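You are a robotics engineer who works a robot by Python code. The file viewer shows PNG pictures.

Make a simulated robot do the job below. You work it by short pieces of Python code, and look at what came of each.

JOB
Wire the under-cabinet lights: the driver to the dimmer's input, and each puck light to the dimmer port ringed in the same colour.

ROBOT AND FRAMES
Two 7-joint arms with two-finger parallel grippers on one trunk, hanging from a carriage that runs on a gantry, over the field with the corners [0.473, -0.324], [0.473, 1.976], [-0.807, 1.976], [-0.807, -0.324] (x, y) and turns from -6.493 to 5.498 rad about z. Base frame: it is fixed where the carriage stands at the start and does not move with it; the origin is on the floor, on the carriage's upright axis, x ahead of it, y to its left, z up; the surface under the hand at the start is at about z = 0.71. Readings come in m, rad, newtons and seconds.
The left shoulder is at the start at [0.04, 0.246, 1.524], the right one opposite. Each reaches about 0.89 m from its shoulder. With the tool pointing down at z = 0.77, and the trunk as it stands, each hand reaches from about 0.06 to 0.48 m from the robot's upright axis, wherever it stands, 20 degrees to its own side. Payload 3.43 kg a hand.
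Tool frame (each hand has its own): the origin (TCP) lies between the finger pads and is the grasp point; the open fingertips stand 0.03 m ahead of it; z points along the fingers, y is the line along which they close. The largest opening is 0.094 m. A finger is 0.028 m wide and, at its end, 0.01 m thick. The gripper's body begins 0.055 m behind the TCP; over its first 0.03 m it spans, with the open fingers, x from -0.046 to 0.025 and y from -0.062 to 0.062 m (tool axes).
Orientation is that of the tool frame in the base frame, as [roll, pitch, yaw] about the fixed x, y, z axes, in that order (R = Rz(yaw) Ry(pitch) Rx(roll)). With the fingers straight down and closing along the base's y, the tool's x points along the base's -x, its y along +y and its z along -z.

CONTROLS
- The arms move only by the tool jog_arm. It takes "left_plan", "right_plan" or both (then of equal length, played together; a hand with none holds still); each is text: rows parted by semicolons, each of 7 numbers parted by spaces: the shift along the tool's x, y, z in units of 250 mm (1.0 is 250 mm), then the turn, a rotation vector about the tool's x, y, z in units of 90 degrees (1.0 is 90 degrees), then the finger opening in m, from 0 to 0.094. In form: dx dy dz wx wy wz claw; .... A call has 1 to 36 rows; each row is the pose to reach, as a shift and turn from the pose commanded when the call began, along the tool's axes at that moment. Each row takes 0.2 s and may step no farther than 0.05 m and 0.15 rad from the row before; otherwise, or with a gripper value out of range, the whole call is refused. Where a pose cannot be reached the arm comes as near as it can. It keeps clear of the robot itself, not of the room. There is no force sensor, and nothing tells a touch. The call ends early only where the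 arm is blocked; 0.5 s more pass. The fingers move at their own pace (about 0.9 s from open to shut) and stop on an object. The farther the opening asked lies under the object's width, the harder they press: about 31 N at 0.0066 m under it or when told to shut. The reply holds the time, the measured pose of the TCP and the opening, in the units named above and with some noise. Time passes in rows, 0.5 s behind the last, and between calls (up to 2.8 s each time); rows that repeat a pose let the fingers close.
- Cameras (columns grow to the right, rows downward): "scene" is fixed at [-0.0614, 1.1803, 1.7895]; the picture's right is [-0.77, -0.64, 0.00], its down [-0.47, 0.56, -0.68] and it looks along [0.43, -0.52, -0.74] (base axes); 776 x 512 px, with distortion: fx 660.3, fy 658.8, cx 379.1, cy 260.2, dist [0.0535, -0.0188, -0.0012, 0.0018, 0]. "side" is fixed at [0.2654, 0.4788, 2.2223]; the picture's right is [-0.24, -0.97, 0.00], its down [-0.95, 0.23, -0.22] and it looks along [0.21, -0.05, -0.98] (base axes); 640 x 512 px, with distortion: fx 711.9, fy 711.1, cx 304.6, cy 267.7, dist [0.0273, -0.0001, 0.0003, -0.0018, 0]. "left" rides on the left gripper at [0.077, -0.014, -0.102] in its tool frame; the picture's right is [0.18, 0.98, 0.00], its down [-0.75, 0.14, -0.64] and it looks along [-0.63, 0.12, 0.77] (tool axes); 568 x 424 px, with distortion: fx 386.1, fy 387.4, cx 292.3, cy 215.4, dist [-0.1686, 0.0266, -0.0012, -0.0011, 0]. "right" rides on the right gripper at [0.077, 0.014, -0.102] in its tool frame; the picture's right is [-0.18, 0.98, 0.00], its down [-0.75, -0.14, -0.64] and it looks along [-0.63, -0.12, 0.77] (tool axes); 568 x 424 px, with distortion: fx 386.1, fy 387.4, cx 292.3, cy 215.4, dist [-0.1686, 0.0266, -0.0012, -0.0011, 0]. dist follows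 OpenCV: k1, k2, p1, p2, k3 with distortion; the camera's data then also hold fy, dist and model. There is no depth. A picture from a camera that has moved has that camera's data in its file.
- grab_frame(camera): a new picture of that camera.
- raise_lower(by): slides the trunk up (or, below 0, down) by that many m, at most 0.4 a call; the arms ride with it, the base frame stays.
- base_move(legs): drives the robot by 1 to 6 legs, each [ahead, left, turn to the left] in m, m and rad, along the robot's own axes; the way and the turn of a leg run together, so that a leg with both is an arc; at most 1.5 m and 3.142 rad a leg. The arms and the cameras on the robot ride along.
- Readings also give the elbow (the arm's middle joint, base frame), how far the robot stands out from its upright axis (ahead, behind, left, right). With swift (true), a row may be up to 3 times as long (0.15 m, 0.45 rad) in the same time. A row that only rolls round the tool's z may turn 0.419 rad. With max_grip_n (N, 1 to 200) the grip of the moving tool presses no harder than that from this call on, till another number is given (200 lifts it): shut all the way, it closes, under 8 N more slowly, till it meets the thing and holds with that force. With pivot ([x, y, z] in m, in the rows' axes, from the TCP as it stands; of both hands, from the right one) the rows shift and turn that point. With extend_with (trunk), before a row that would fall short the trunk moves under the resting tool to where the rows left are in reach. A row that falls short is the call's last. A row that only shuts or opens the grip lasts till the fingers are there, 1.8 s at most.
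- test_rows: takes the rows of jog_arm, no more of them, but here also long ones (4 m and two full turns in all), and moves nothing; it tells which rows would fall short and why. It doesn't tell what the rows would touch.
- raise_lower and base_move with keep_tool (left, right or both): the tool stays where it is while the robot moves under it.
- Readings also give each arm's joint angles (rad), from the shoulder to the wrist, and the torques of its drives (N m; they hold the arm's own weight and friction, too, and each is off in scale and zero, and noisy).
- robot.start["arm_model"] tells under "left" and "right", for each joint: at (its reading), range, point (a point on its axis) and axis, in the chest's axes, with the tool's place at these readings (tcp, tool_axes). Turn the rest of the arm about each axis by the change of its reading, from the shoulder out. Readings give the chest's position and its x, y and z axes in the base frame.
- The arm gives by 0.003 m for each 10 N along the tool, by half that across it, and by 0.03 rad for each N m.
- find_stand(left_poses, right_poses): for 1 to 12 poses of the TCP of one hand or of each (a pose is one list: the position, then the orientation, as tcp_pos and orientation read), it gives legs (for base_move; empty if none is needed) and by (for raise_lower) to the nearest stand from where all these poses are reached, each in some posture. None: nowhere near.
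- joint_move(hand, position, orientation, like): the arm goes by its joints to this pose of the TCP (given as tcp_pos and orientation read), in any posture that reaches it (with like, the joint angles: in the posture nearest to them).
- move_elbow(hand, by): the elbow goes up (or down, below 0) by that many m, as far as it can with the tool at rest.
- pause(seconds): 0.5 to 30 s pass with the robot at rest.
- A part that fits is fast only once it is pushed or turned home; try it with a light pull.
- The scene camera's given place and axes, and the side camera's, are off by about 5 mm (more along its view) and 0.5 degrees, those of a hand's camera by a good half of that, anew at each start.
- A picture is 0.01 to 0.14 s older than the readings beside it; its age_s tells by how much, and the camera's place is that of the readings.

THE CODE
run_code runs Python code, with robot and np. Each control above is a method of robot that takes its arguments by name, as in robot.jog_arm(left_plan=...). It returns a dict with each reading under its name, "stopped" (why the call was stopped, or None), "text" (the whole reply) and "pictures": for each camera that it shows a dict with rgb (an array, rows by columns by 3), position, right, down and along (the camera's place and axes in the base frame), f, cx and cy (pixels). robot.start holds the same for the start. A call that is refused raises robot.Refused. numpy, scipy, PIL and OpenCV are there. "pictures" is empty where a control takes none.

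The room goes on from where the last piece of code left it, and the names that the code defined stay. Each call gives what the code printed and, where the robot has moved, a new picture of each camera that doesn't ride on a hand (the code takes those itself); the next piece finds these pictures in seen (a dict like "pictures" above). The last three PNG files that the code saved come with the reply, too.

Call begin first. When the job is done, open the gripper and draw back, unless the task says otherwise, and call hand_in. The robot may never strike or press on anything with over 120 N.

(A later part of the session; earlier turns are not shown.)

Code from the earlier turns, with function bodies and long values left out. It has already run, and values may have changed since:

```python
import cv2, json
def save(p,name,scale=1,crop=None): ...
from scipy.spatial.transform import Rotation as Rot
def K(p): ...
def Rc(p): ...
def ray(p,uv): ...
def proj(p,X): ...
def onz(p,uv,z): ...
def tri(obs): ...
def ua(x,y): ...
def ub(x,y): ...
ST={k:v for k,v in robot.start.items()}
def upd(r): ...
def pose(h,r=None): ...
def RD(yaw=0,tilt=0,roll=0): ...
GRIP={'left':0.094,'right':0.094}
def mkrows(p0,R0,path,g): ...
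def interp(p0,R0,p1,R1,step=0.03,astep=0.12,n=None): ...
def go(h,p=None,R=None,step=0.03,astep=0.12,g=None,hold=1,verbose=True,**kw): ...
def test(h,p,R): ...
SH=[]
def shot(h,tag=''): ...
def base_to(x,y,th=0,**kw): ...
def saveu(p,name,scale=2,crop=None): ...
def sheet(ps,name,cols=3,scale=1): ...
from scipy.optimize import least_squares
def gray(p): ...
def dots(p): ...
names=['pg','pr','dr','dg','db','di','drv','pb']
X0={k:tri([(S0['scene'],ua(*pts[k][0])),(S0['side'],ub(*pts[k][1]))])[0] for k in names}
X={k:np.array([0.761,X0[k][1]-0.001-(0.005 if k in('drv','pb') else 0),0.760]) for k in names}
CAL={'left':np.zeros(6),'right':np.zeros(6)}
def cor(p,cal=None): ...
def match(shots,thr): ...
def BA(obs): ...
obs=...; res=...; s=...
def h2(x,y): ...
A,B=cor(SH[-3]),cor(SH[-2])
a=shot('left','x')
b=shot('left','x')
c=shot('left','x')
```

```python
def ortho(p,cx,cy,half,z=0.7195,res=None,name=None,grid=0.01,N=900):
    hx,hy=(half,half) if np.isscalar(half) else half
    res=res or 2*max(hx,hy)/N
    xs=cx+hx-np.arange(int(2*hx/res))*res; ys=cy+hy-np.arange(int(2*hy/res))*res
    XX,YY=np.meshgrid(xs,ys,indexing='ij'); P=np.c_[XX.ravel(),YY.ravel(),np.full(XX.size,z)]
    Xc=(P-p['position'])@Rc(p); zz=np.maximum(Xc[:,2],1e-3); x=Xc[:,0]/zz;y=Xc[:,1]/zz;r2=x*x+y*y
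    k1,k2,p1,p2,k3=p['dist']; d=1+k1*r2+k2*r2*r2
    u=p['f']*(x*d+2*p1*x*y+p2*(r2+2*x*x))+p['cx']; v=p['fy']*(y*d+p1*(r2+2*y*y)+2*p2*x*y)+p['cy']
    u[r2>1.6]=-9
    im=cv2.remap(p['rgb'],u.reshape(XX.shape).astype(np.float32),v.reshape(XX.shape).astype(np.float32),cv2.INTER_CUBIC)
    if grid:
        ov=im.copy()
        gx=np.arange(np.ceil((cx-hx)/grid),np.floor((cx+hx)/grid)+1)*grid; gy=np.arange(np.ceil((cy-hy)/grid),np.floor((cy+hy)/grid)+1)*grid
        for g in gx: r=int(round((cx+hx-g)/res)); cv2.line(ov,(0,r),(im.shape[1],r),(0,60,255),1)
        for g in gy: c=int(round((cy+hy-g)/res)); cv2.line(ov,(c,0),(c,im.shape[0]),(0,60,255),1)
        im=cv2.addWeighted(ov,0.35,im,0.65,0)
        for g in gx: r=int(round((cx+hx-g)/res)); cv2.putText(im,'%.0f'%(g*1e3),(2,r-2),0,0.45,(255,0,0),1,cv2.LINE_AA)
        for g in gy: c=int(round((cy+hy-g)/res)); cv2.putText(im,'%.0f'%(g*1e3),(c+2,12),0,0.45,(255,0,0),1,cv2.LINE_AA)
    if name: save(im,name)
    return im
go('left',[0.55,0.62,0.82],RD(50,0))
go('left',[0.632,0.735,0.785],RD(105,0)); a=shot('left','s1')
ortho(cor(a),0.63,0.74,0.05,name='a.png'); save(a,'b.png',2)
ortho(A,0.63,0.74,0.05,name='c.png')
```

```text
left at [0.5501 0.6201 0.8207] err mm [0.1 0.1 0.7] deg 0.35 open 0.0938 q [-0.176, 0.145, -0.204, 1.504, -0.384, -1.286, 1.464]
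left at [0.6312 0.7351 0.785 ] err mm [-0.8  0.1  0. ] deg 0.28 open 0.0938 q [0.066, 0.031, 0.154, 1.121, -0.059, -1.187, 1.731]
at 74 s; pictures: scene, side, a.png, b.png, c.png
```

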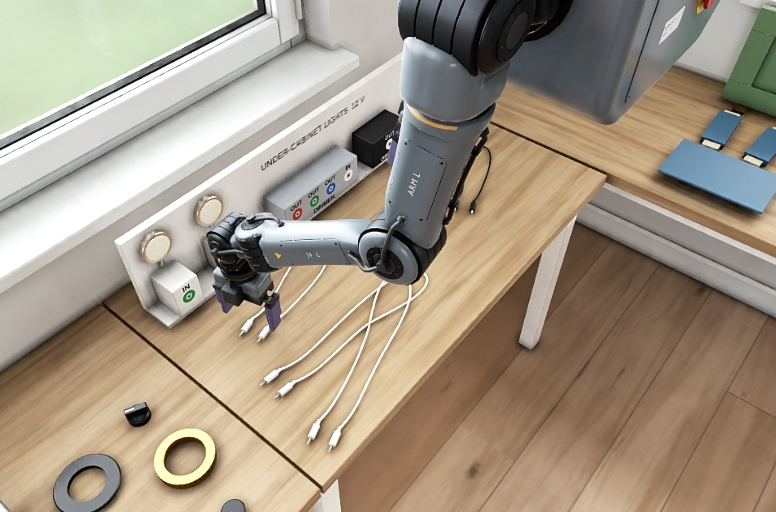

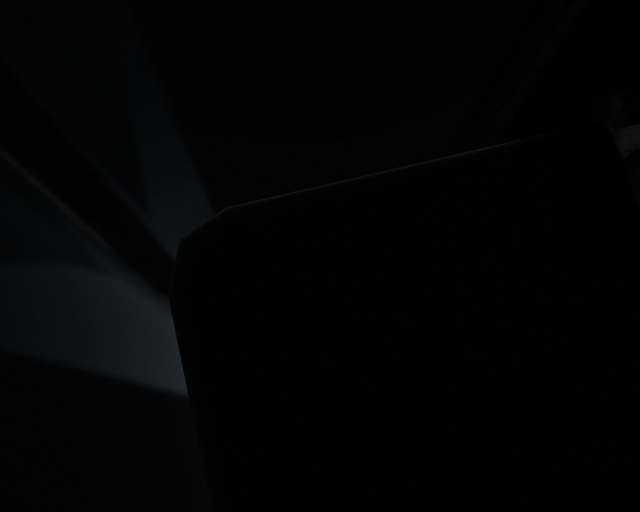

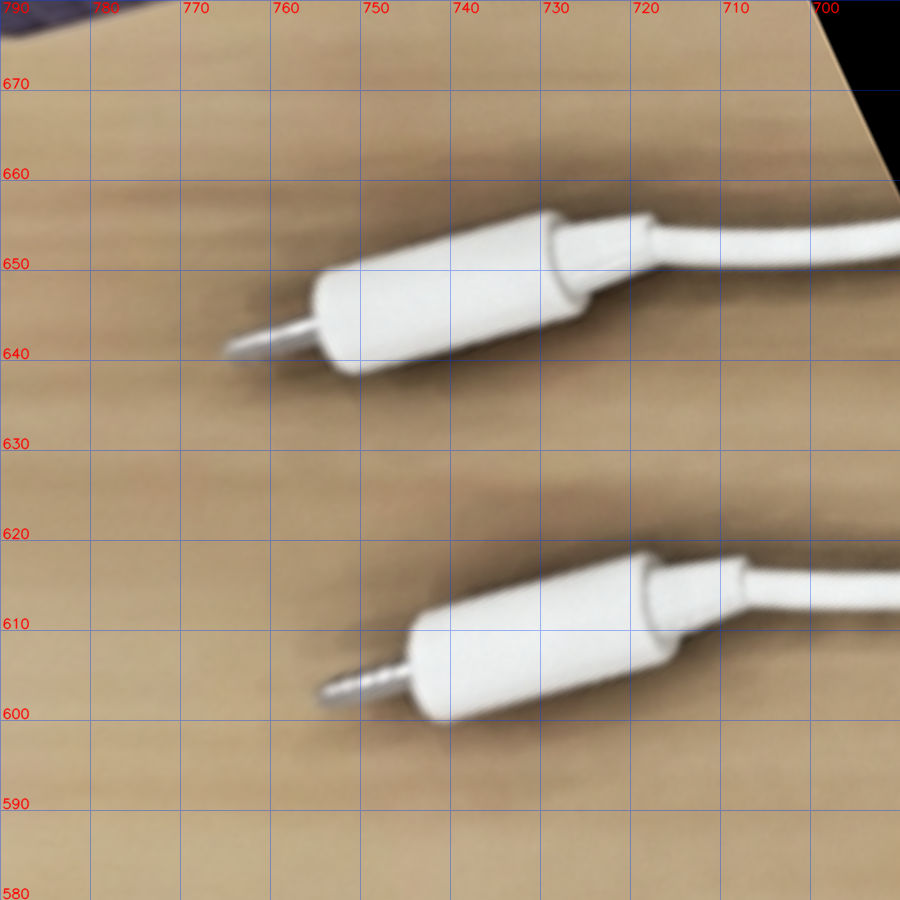

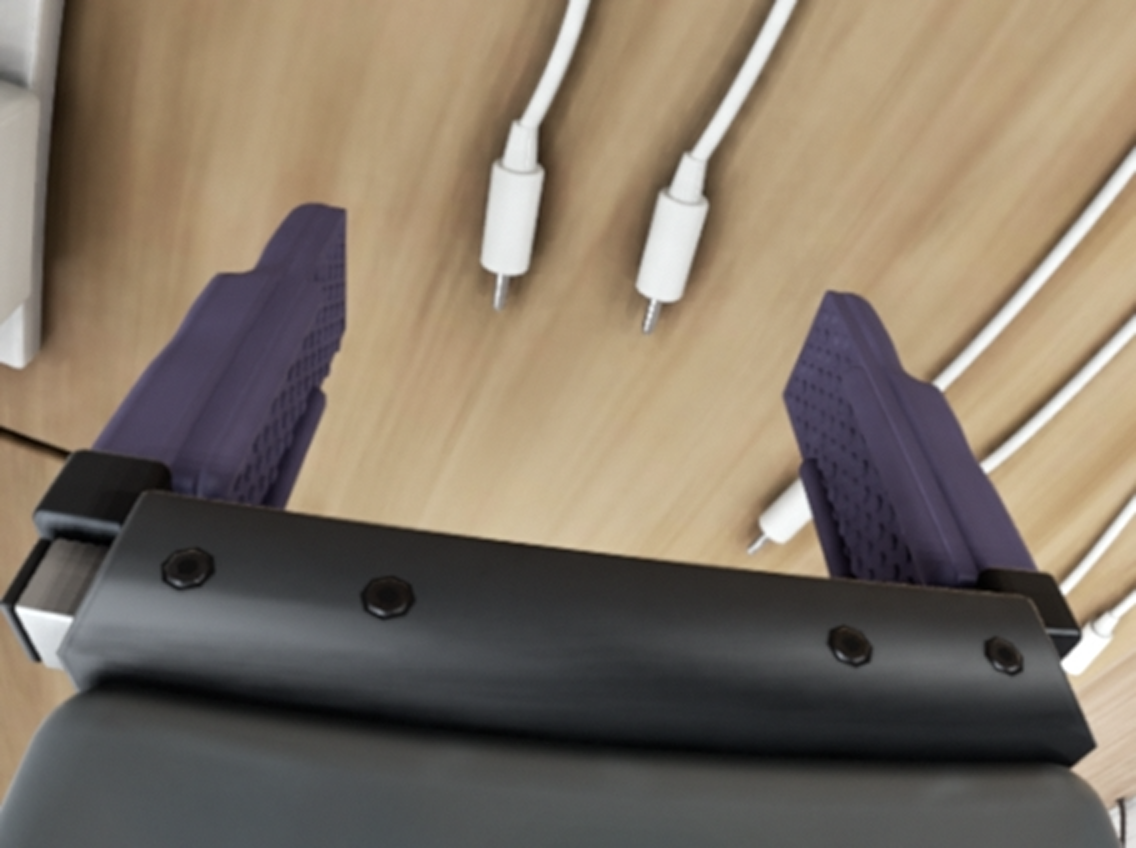

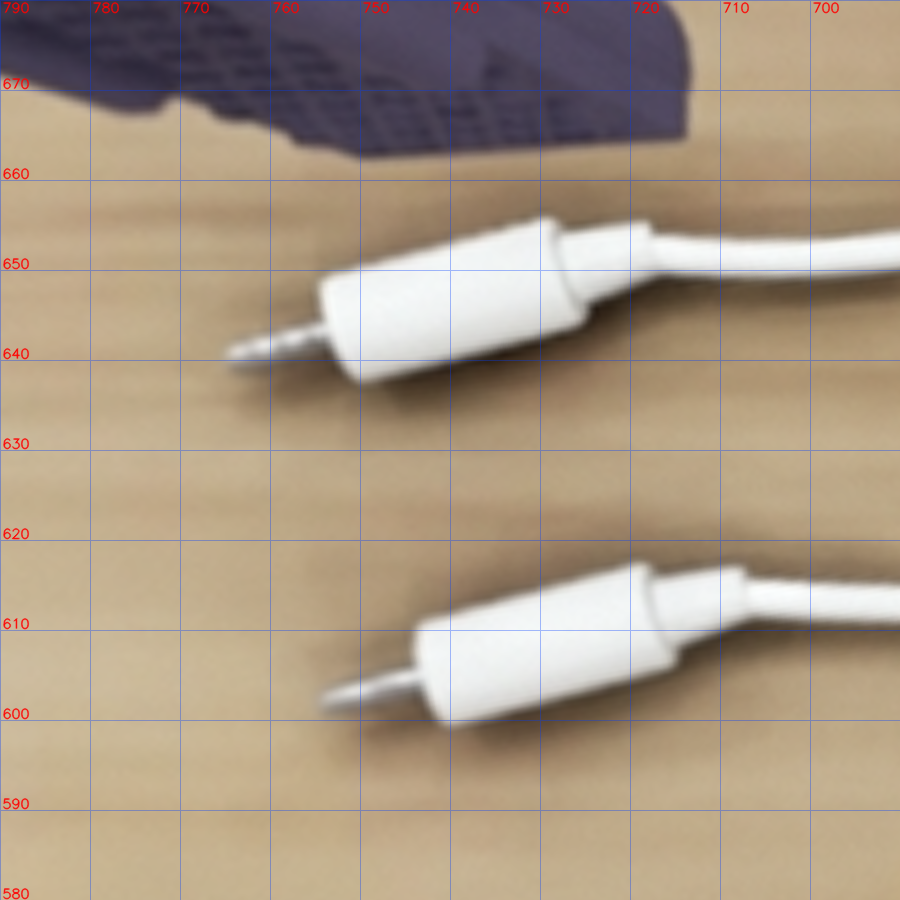

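```python
def fine(h,p,R,tol=0.0004,atol=0.25,n=4,**kw):
    for i in range(n):
        p1,R1=pose(h)
        if np.linalg.norm(p1-p)<tol and np.degrees(Rot.from_matrix(R.T@R1).magnitude())<atol: break
        go(h,p,R,verbose=False,**kw)
    p1,R1=pose(h); print(h,'fine',i,p1,'err',np.round((p1-p)*1e3,1),'deg',np.round(np.degrees(Rot.from_matrix(R1@R.T).as_rotvec()),2),'open',ST[h+'_opening'])
def grip(h,g,n=3,**kw):
    GRIP[h]=g
    r=upd(robot.jog_arm(**{h+'_plan':'; '.join(['0 0 0 0 0 0 %.4f'%g]*n)},**kw)); print(h,'opening',ST[h+'_opening'],pose(h)[0])
def tq(h): return np.array(ST[h+'_joint torques'])
P=np.array([0.6485,0.735,0.745]);R=RD(104)
go('left',P+[0,0,0.02],R,g=0.032); grip('left',0.032)
fine('left',P+[0,0,0.012],R); print(tq('left'))
a=shot('left');save(a,'a.png',2)
go('left',P+[0,0,0.004],R,step=0.004);print(tq('left'))
fine('left',P,R);print(tq('left'))
a=shot('left');save(a,'b.png',2); ortho(cor(a),0.64,0.74,0.04,name='c.png')
```

```text
left at [0.6487 0.7358 0.7655] err mm [0.2 0.8 0.5] deg 0.10 open 0.0323 q [0.164, 0.049, 0.14, 0.935, -0.056, -1.105, 1.712]
left opening 0.0323 [0.6487 0.7359 0.7655]
left fine 3 [0.6507 0.735  0.7586] err [2.2 0.  1.6] deg [-0.06  0.02 -0.2 ] open 0.0323
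[13.16  1.7  -0.64  6.49  0.08 -0.04 -0.15]
left at [0.648  0.7346 0.7496] err mm [-0.5 -0.4  0.6] deg 0.38 open 0.0323 q [0.199, 0.063, 0.119, 0.834, -0.075, -1.038, 1.752]
[13.08  2.51 -0.62  6.54  0.   -0.01 -0.15]
left fine 3 [0.6489 0.7361 0.7452] err [0.4 1.1 0.2] deg [ 0.12 -0.24  0.43] open 0.0323
[13.44  2.38 -0.72  6.22  0.   -0.01 -0.13]
at 82 s; pictures: scene, side, a.png, b.png, c.png
```

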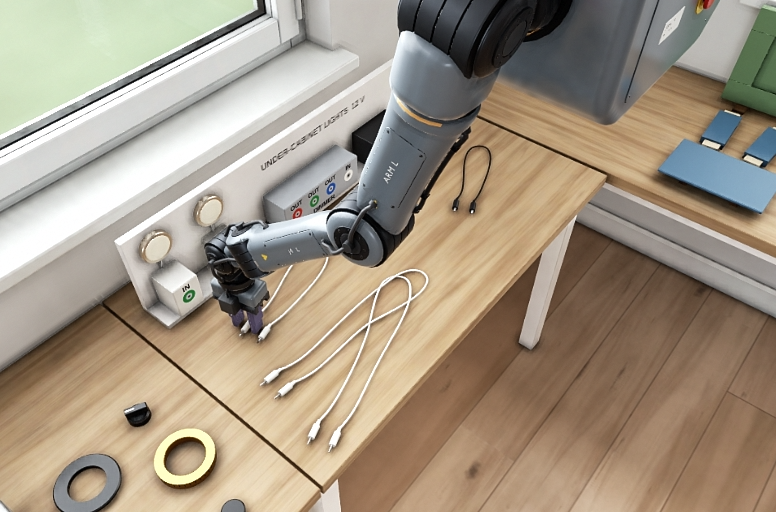

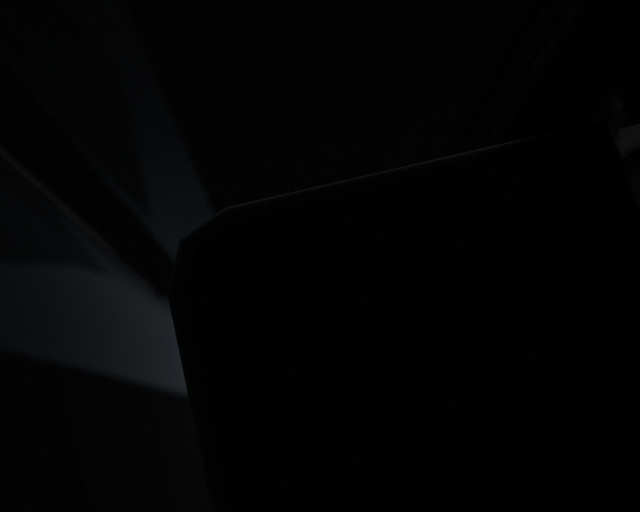

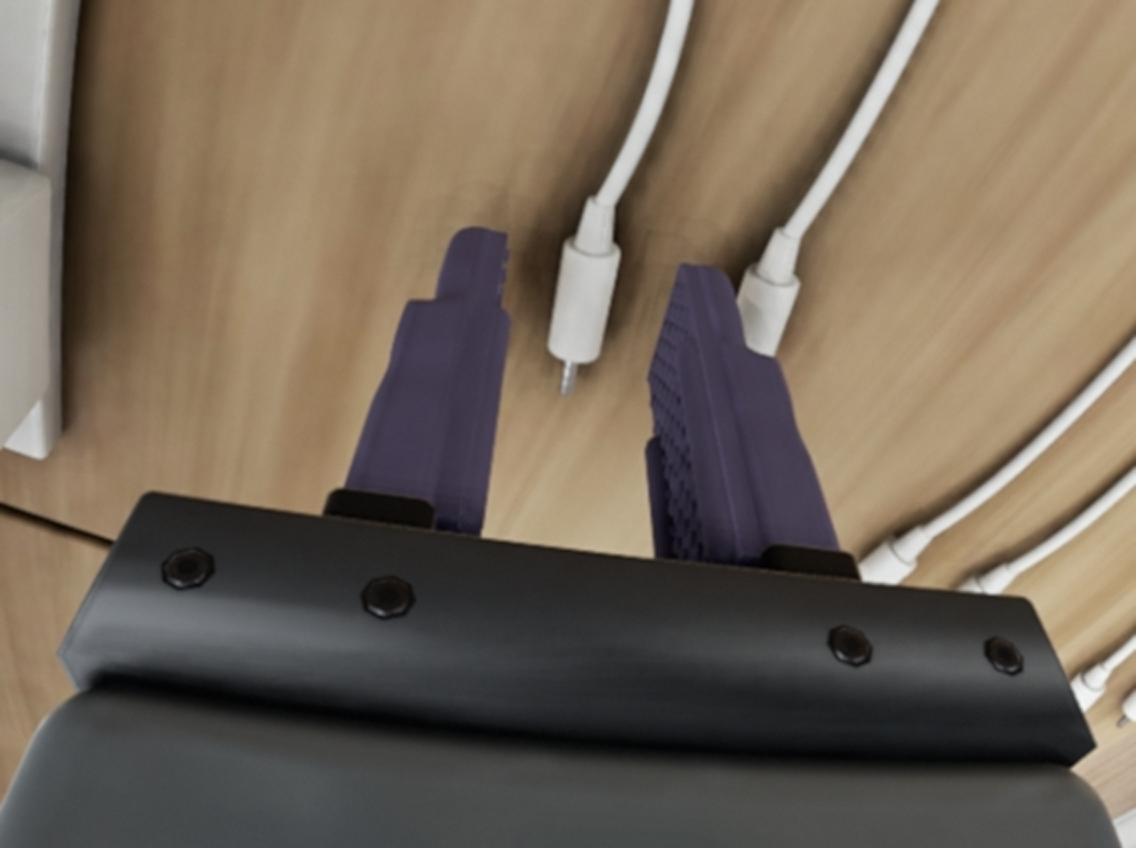

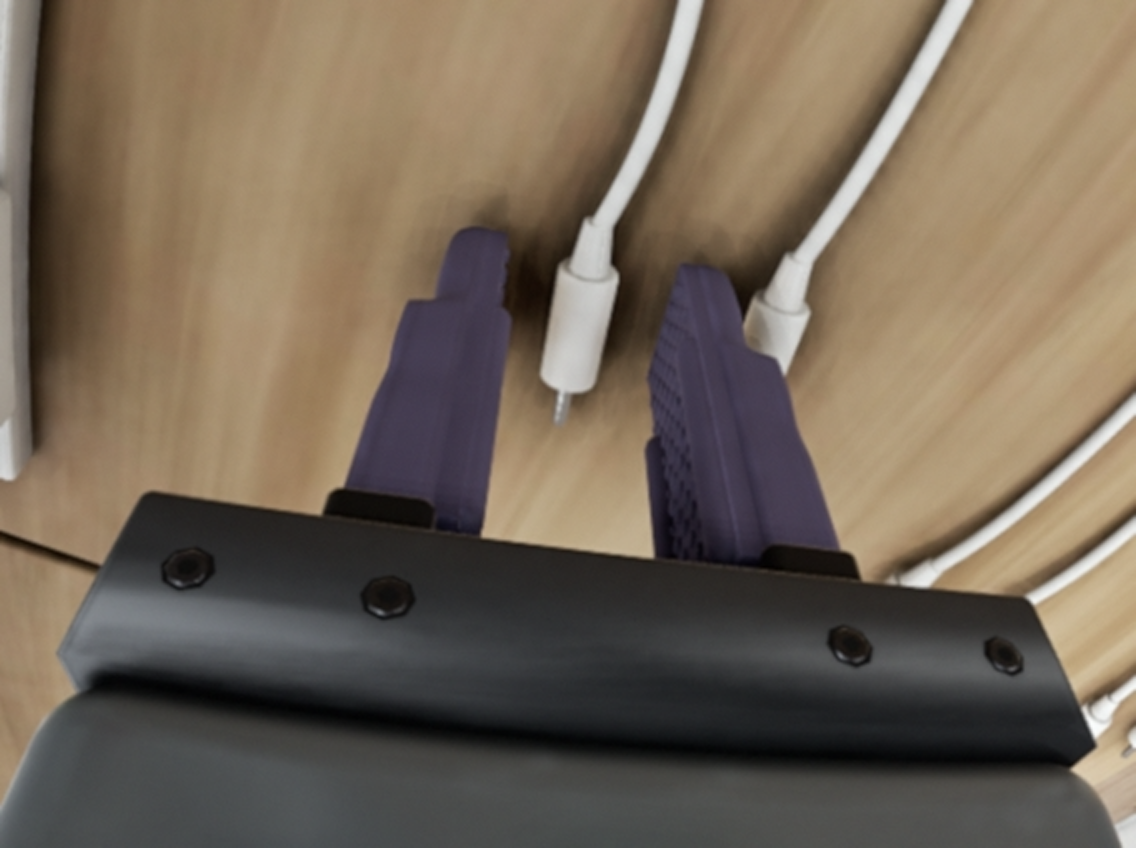

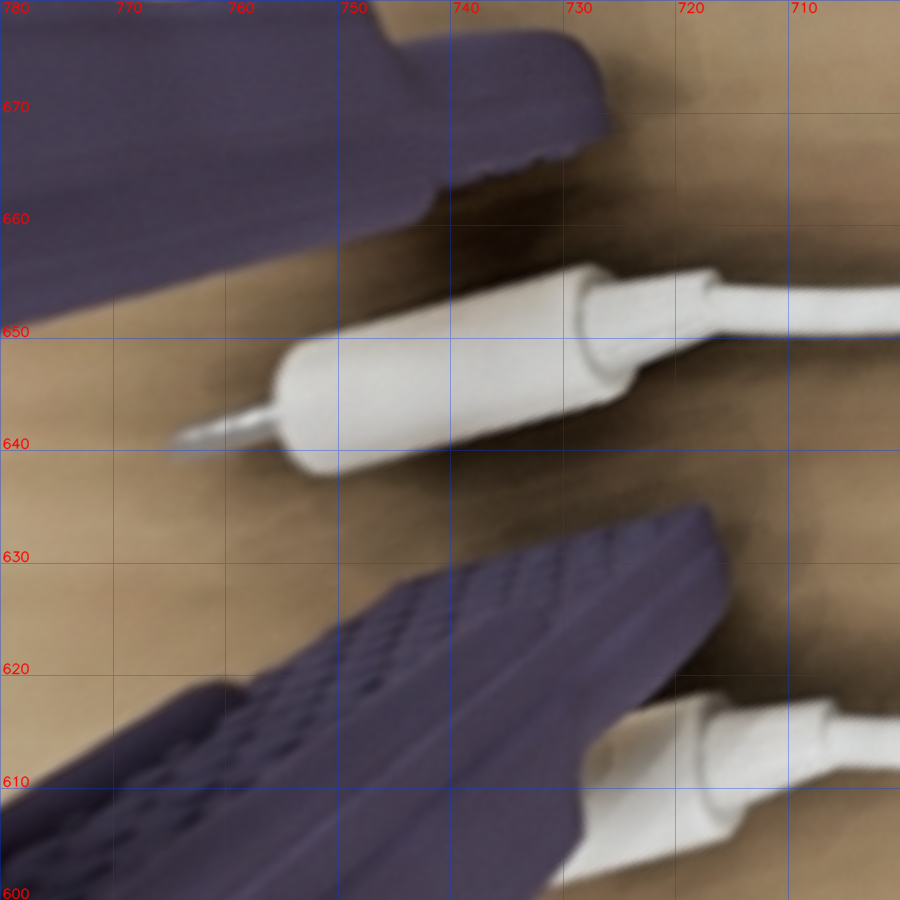

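```python
grip('left',0.0); print(tq('left'))
a=shot('left');save(a,'a.png',2)
go('left',P+[0,0,0.05],R,step=0.01)
a=shot('left');save(a,'b.png',2)
```

```text
left opening 0.0107 [0.649  0.7362 0.7452]
[12.99  1.99 -0.8   6.41  0.04 -0.05 -0.13]
left at [0.6498 0.7356 0.7942] err mm [ 1.3  0.6 -0.8] deg 0.18 open 0.0107 q [0.106, 0.044, 0.143, 1.1, -0.084, -1.211, 1.742]
at 84 s; pictures: scene, side, a.png, b.png
```

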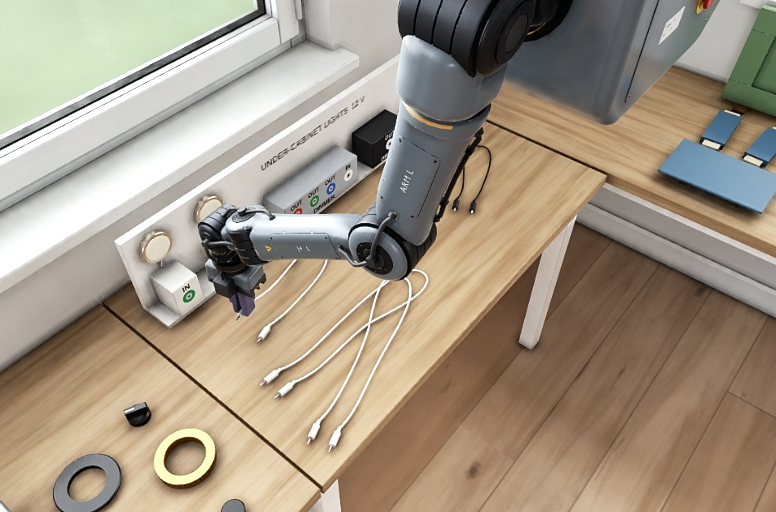

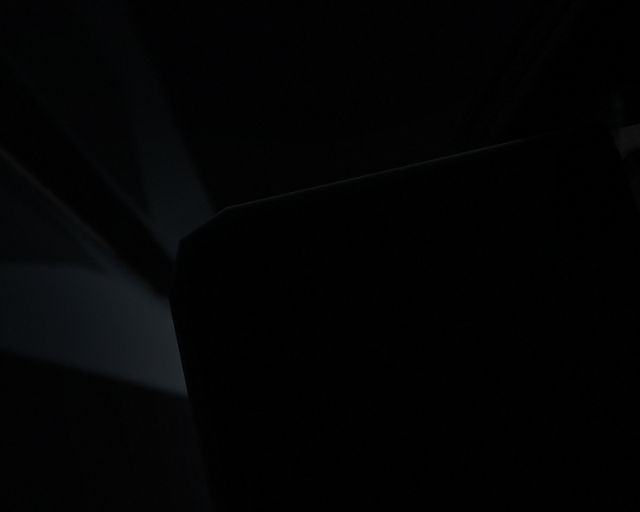

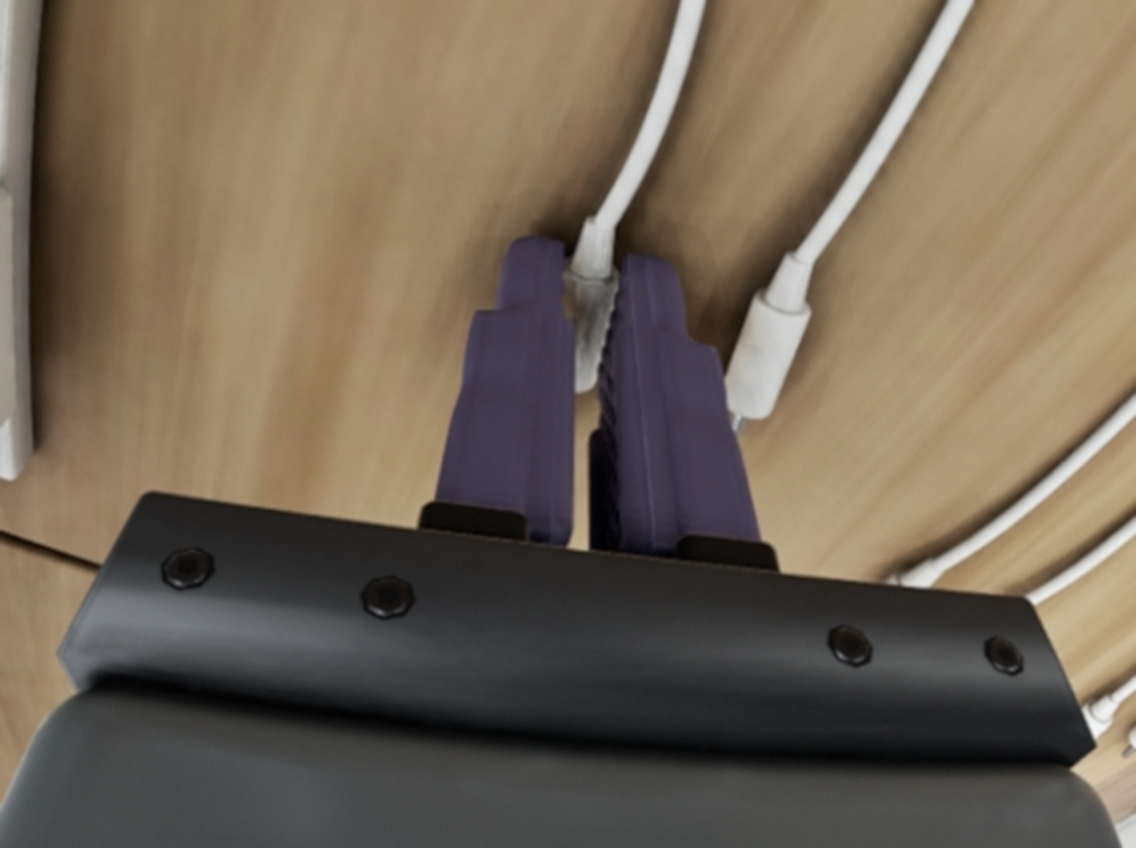

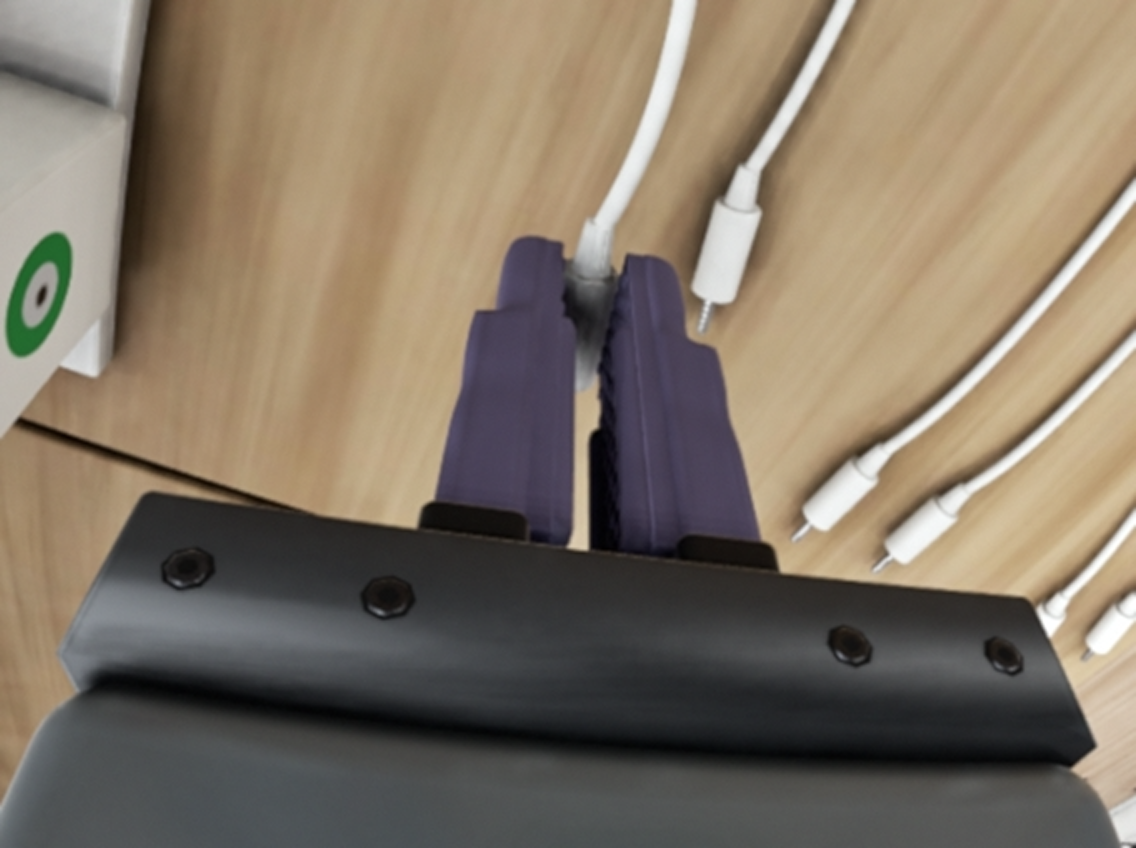

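```python
go('left',[0.66,0.68,0.85],RD(70),step=0.015,astep=0.08)
go('left',[0.68,0.56,0.85],RD(15),step=0.015,astep=0.08)
go('left',[0.69,0.48,0.81],RD(0),step=0.015,astep=0.08)
go('right',[0.58,0.15,0.95],RD(30,25))
base_to(0.27,0.25,keep_tool='both')
r=upd(robot.raise_lower(by=-0.06,keep_tool='both')); print(r['text'])
a=shot('left');save(a,'a.png',2)
```

```text
left at [0.6571 0.678  0.851 ] err mm [-2.9 -2.   1. ] deg 0.20 open 0.0107 q [0.07, 0.059, 0.009, 1.316, -0.3, -1.379, 1.497]
left at [0.6809 0.5599 0.8507] err mm [ 0.9 -0.1  0.7] deg 0.44 open 0.0107 q [0.253, 0.077, -0.333, 1.131, -0.6, -1.295, 1.148]
left at [0.6905 0.4817 0.8076] err mm [ 0.5  1.7 -2.4] deg 0.31 open 0.0107 q [0.454, -0.044, -0.592, 0.717, -0.464, -1.082, 0.965]
right at [0.5801 0.15   0.9535] err mm [0.1 0.  3.5] deg 0.31 open 0.0939 q [0.515, 1.178, -1.363, 1.983, -0.4, -0.564, 1.3]
base [0.2669, 0.2491, -0.004] [0.6913 0.4786 0.8096] [0.5791 0.1462 0.9524]
clock: 99.4
left_tcp_pos: [0.6915, 0.4786, 0.8096]
left_orientation: [3.138, -0.003, 3.14]
left_opening: 0.0107
left_joint angles: [0.129, 0.222, -0.15, 1.326, -1.025, -1.299, 1.134]
left_joint torques: [12.81, 2.49, 0.95, 6.84, 0.12, 0.02, -0.19]
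left_elbow: [0.3837, 0.5638, 1.0903]
right_tcp_pos: [0.5788, 0.1462, 0.9531]
right_orientation: [3.141, 0.432, -2.615]
right_opening: 0.0939
right_joint angles: [0.483, 0.798, -1.253, 2.196, -0.848, -1.072, 1.71]
right_joint torques: [10.0, 2.74, 5.81, 7.58, 0.77, 0.13, -0.01]
right_elbow: [0.4327, -0.2197, 1.1935]
trunk travel left (down, up): [-0.567, 0.214]
robot x, y, heading: [0.2669, 0.2491, -0.004]
stands out: [0.472, 0.094, 0.379, 0.543]
chest position: [0.2689, 0.2471, 1.4139]
chest axes: [[1.0, -0.0044, 0.0001], [0.0044, 1.0, -0.0001], [-0.0001, 0.0001, 1.0]]
at 99 s; pictures: scene, side, a.png
```

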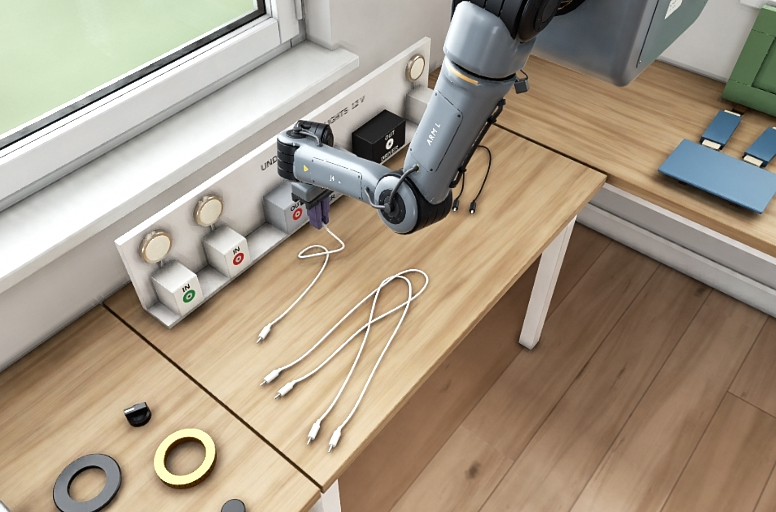

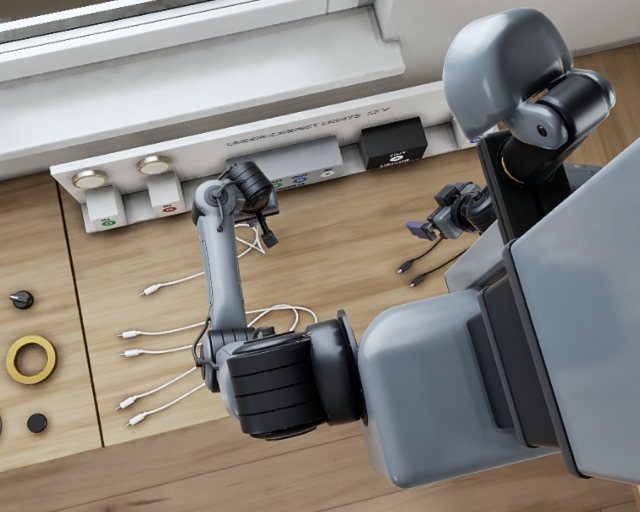

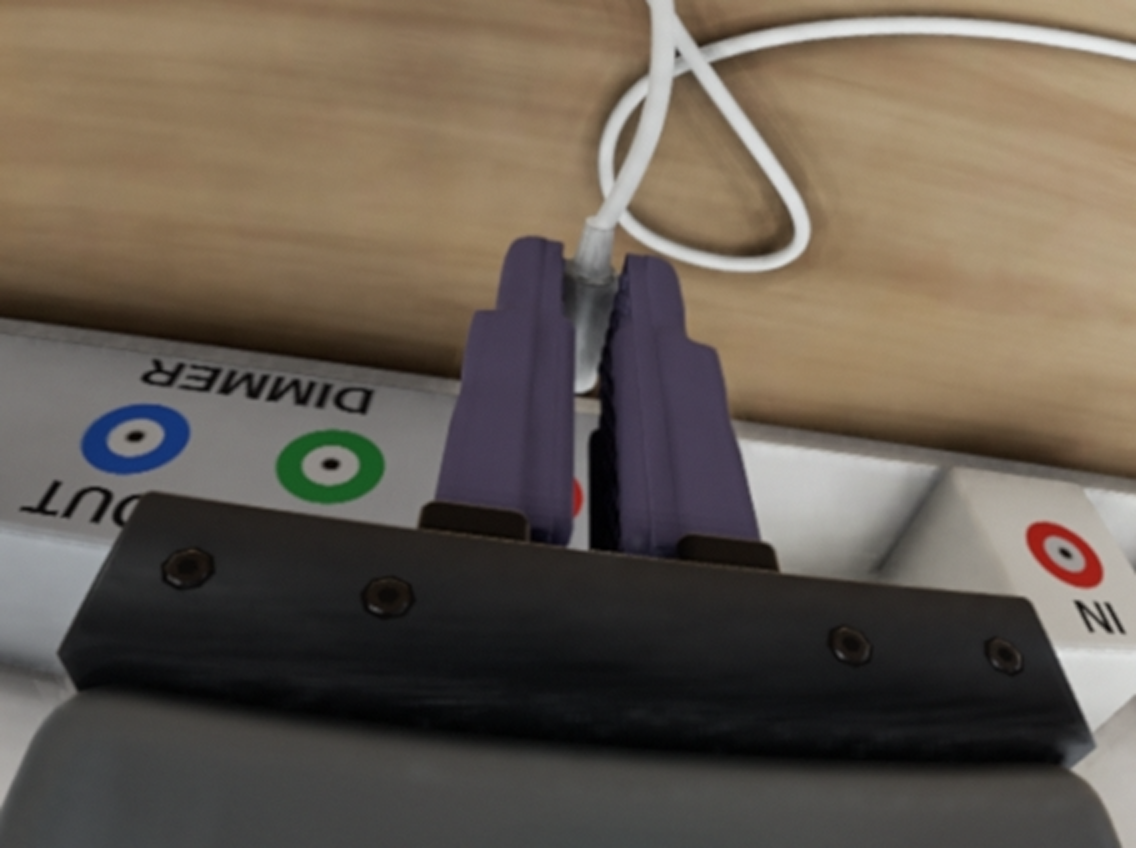

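```python
test('right',[0.675,0.36,0.81],RD(72,45))
go('right',[0.66,0.30,0.86],RD(72,45),g=0.0)
go('right',[0.685,0.385,0.815],RD(72,45),step=0.015)
go('left',[0.715,0.4774,0.79],RD(0),step=0.01)
def nudge(h,d,w=(0,0,0),n=1,hold=1,verbose=True,**kw):
    p0,R0=pose(h); d=np.array(d,float)
    R1=Rot.from_rotvec(np.radians(w)).as_matrix()@R0
    path=interp(p0,R0,p0+d,R1,n=n); path+=[path[-1]]*hold
    r=upd(robot.jog_arm(**{h+'_plan':mkrows(p0,R0,path,GRIP[h])},**kw))
    p1,R1=pose(h)
    if verbose: print('cmd',np.round(d*1e3,1),'got',np.round((p1-p0)*1e3,1),'rot',np.round(np.degrees(Rot.from_matrix(R1@R0.T).as_rotvec()),2),'at',p1,'tq',tq(h)[:6])
    return p1-p0
for d in [(0,0,0),(0,0,0),(1,0,0),(1,0,0),(1,0,0),(0,.5,0),(0,.5,0),(0,.5,0),(0,-.5,0),(0,-.5,0),(0,-.5,0),(0,0,-.5),(0,0,-.5),(0,0,-.5),(0,0,.5),(0,0,.5)]:
    nudge('left',np.array(d)*1e-3)
a=shot('left');b=shot('right');save(a,'a.png',2);saveu(b,'b.png',2)
```

```text
every row is in reach
right at [0.659  0.3002 0.8601] err mm [-1.   0.2  0.1] deg 0.40 open 0.0 q [0.625, 0.464, -1.496, 1.518, -0.321, -0.276, 0.716]
right at [0.6869 0.3855 0.8145] err mm [ 1.9  0.5 -0.5] deg 0.32 open 0.0 q [0.637, 0.14, -1.518, 1.091, -0.3, -0.182, 0.684]
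left at [0.7148 0.477  0.7887] err mm [-0.2 -0.4 -1.3] deg 0.24 open 0.0107 q [0.216, 0.241, -0.244, 1.183, -0.901, -1.213, 1.066]
cmd [0. 0. 0.] got [-0.1  0.   0. ] rot [0. 0. 0.] at [0.7147 0.477  0.7887] tq [13.77  1.8   1.55  6.93  0.03 -0.07]
cmd [0. 0. 0.] got [-0.1 -0.1  0. ] rot [0. 0. 0.] at [0.7146 0.4769 0.7887] tq [13.77  2.14  1.59  6.92  0.06 -0.08]
cmd [1. 0. 0.] got [ 2.4 -0.8  0.4] rot [0. 0. 0.] at [0.717  0.4761 0.7891] tq [13.94  1.65  1.46  6.92  0.03 -0.13]
cmd [1. 0. 0.] got [-0.2 -0.2  0. ] rot [0. 0. 0.] at [0.7168 0.4759 0.7891] tq [13.62  2.22  1.59  6.93  0.02 -0.1 ]
cmd [1. 0. 0.] got [ 1.3  0.2 -0.8] rot [0. 0. 0.] at [0.7181 0.4761 0.7883] tq [13.82  1.65  1.44  7.06  0.03 -0.09]
cmd [0.  0.5 0. ] got [-0.3 -0.1 -0.1] rot [0. 0. 0.] at [0.7178 0.476  0.7882] tq [13.77  2.17  1.55  6.93  0.04 -0.07]
cmd [0.  0.5 0. ] got [-0.9  2.4 -0.2] rot [0. 0. 0.] at [0.7169 0.4784 0.788 ] tq [14.01  2.27  1.59  6.84  0.05 -0.07]
cmd [0.  0.5 0. ] got [ 0.1 -0.1  0. ] rot [0. 0. 0.] at [0.717  0.4783 0.788 ] tq [14.12  1.93  1.55  7.    0.04 -0.07]
cmd [ 0.  -0.5  0. ] got [ 0.  -0.1  0. ] rot [0. 0. 0.] at [0.717  0.4782 0.788 ] tq [13.98  1.95  1.5   6.92  0.06 -0.09]
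cmd [ 0.  -0.5  0. ] got [0. 0. 0.] rot [0. 0. 0.] at [0.717  0.4782 0.788 ] tq [14.01  2.1   1.48  6.88  0.03 -0.06]
cmd [ 0.  -0.5  0. ] got [ 0.8 -2.8 -0.3] rot [0. 0. 0.] at [0.7178 0.4754 0.7877] tq [13.73  1.98  1.5   7.02  0.08 -0.08]
cmd [ 0.   0.  -0.5] got [-0.1  0.1  0. ] rot [0. 0. 0.] at [0.7177 0.4755 0.7877] tq [14.01  2.2   1.56  6.89  0.05 -0.08]
cmd [ 0.   0.  -0.5] got [-0.2 -0.2 -0.5] rot [0. 0. 0.] at [0.7175 0.4753 0.7872] tq [14.01  2.48  1.51  7.18  0.03 -0.05]
cmd [ 0.   0.  -0.5] got [0.  0.1 0.1] rot [0. 0. 0.] at [0.7175 0.4754 0.7873] tq [13.8   2.2   1.56  6.91  0.05 -0.08]
cmd [0.  0.  0.5] got [0.4 0.9 0.4] rot [0. 0. 0.] at [0.7179 0.4763 0.7877] tq [14.15  2.26  1.56  6.88  0.03 -0.08]
cmd [0.  0.  0.5] got [0.  0.1 0.2] rot [0. 0. 0.] at [0.7179 0.4764 0.7879] tq [14.38  2.31  1.58  6.74  0.02 -0.08]
at 113 s; pictures: scene, side, a.png, b.png
```

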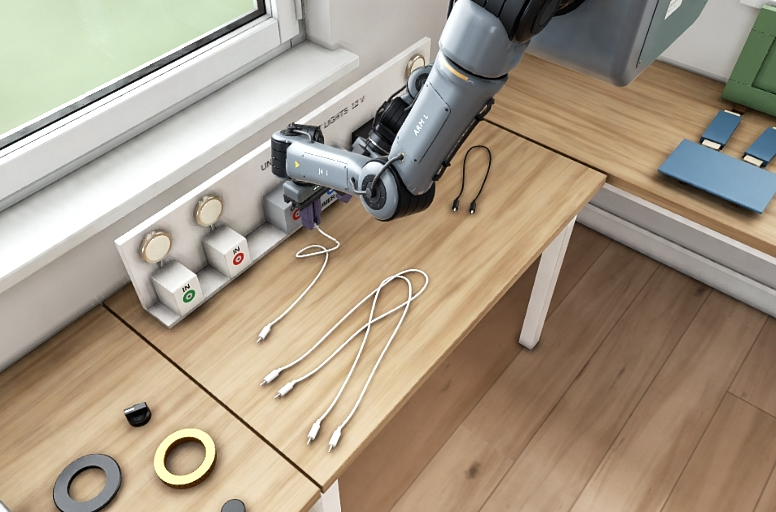

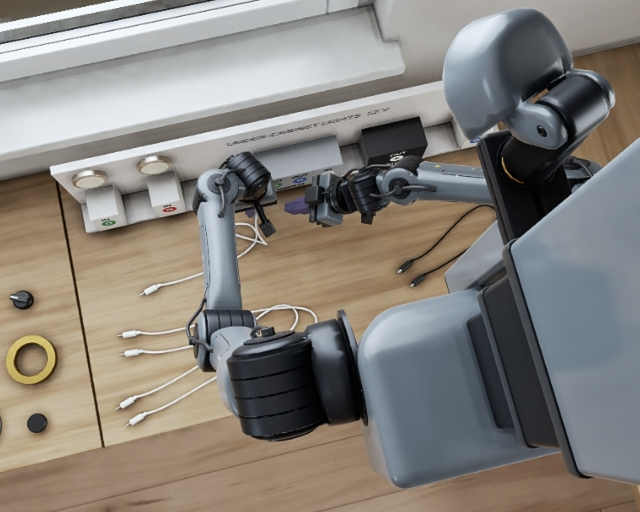

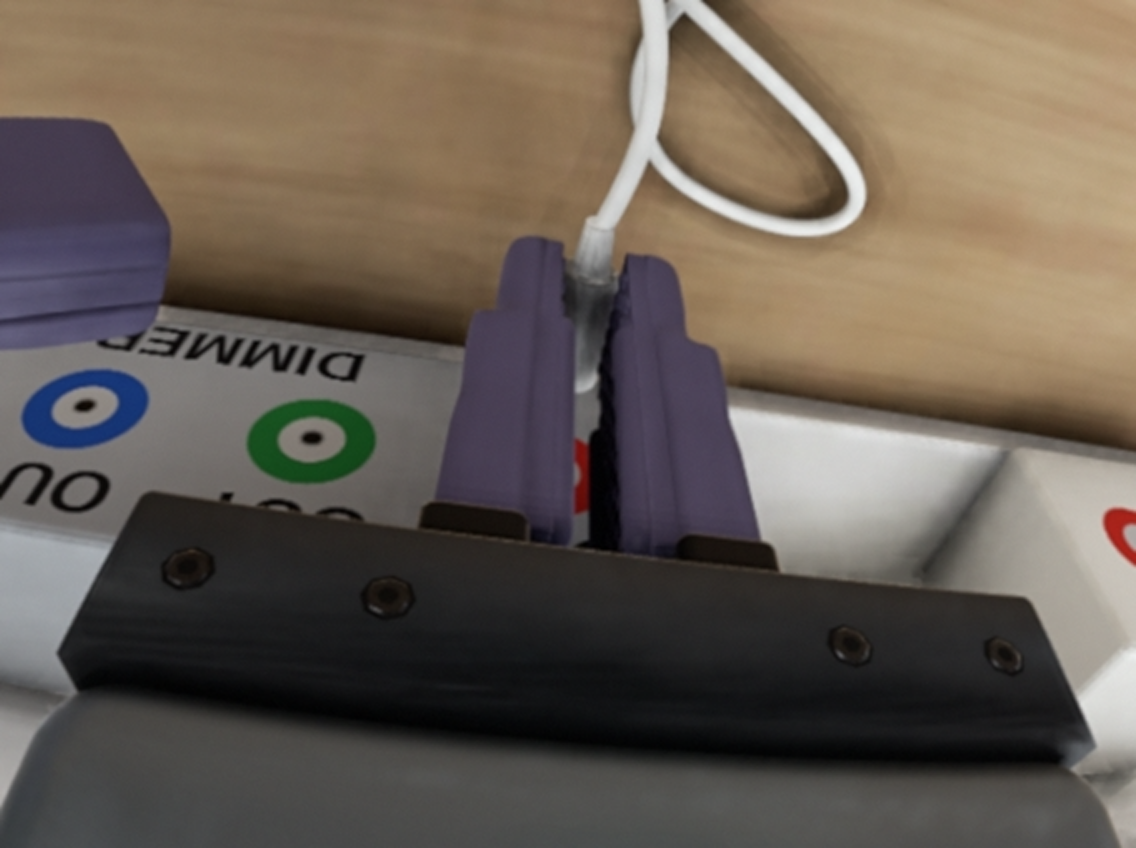

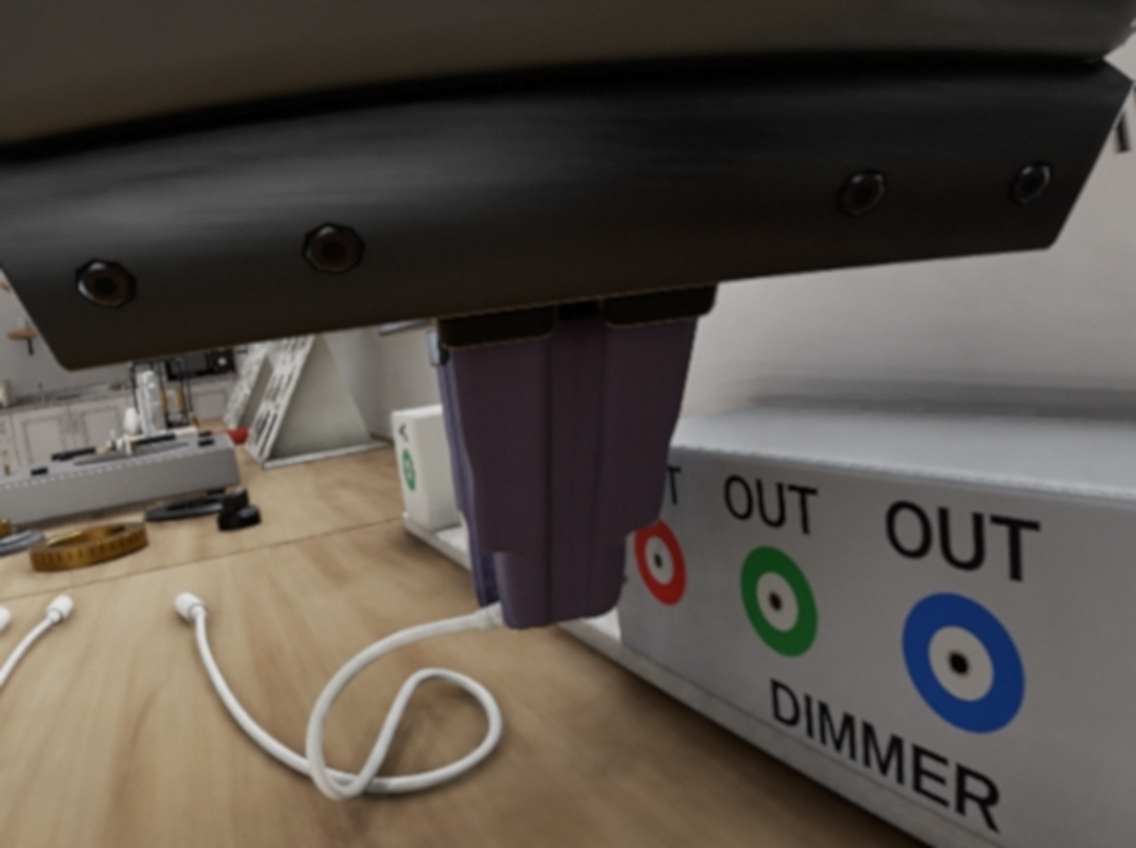

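```python
grip('right',0.094)
def seq(h,ds,verbose=True,ref=None,**kw):
    p0,R0=pose(h)
    r=upd(robot.jog_arm(**{h+'_plan':mkrows(p0,R0,[(p0+np.array(d,float)*1e-3,R0) for d in ds],GRIP[h])},**kw))
    p1,R1=pose(h)
    if verbose: print(np.round((p1-(p0 if ref is None else ref))*1e3,1),np.round(np.degrees(Rot.from_matrix(R1@RD(0).T).as_rotvec()),2),ST[h+'_joint angles'],tq(h)[:4])
    return p1
ref=pose('left')[0]
print('x back and return')
for i in range(3): seq('left',[(-10,0,0),(-10,0,0),(-8,0,0),(-6,0,0),(-4,0,0),(-2,0,0),(0,0,0),(0,0,0)],ref=ref)
print('hold')
for i in range(3): seq('left',[(0,0,0)]*8,ref=ref)
print('y+ and return')
for i in range(2): seq('left',[(0,6,0),(0,6,0),(0,4,0),(0,2,0),(0,0,0),(0,0,0)],ref=ref)
print('y- and return')
for i in range(2): seq('left',[(0,-6,0),(0,-6,0),(0,-4,0),(0,-2,0),(0,0,0),(0,0,0)],ref=ref)
print('z+ and return')
for i in range(2): seq('left',[(0,0,6),(0,0,6),(0,0,4),(0,0,2),(0,0,0),(0,0,0)],ref=ref)
print('z- and return')
for i in range(2): seq('left',[(0,0,-6),(0,0,-6),(0,0,-4),(0,0,-2),(0,0,0),(0,0,0)],ref=ref)
b=shot('right');saveu(b,'b.png',2)
```

```text
right opening 0.0937 [0.6869 0.3855 0.8145]
x back and return
[-0.2 -0.4  0.1] [ 0.15  0.17 -0.09] [0.223, 0.239, -0.246, 1.171, -0.894, -1.211, 1.059] [13.31  1.92  1.38  7.16]
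[-1.8  1.2  1.9] [ 0.15  0.17 -0.09] [0.222, 0.239, -0.243, 1.175, -0.895, -1.213, 1.058] [14.48  2.46  1.22  6.67]
[ 0.4 -1.4  0.1] [ 0.15  0.17 -0.09] [0.225, 0.237, -0.246, 1.168, -0.888, -1.211, 1.052] [13.7   1.78  1.47  7.04]
hold
[-0.2 -0.8 -2. ] [ 0.15  0.17 -0.09] [0.225, 0.237, -0.246, 1.168, -0.887, -1.211, 1.052] [13.98  1.97  1.5   6.87]
[-0.2 -0.8 -2. ] [ 0.15  0.17 -0.09] [0.225, 0.237, -0.246, 1.168, -0.887, -1.211, 1.052] [14.02  2.01  1.5   6.93]
[-0.2 -0.8 -2. ] [ 0.15  0.17 -0.09] [0.225, 0.237, -0.246, 1.168, -0.887, -1.211, 1.052] [13.93  2.04  1.53  6.88]
y+ and return
[ 0.3 -0.9 -2. ] [ 0.15  0.17 -0.09] [0.225, 0.237, -0.246, 1.168, -0.887, -1.211, 1.051] [14.08  1.87  1.34  6.83]
[-0.2 -0.3 -1.5] [ 0.15  0.17 -0.09] [0.223, 0.237, -0.243, 1.171, -0.888, -1.213, 1.051] [13.54  1.83  1.37  7.03]
y- and return
[-0.1 -0.7 -1.6] [ 0.15  0.17 -0.09] [0.223, 0.236, -0.243, 1.171, -0.887, -1.213, 1.049] [14.4   1.76  1.43  6.76]
[-0.4 -0.6  1.5] [ 0.15  0.17 -0.09] [0.222, 0.236, -0.239, 1.175, -0.89, -1.216, 1.049] [13.47  2.28  1.62  7.15]
z+ and return
[-0.6  0.2  0.5] [ 0.15  0.17 -0.09] [0.222, 0.236, -0.241, 1.171, -0.885, -1.215, 1.047] [13.65  2.46  1.42  7.3 ]
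[-0.1 -1.  -0.1] [ 0.15  0.17 -0.09] [0.222, 0.234, -0.241, 1.173, -0.885, -1.218, 1.047] [13.98  2.38  1.4   7.22]
z- and return
[-1.7  0.5  1. ] [ 0.21  0.17 -0.09] [0.22, 0.234, -0.239, 1.175, -0.885, -1.218, 1.045] [13.75  1.48  1.62  6.91]
[-2.1  0.4  0.7] [ 0.21  0.17 -0.09] [0.218, 0.234, -0.239, 1.175, -0.883, -1.218, 1.044] [13.51  1.58  1.68  7.2 ]
at 136 s; pictures: scene, side, b.png
```

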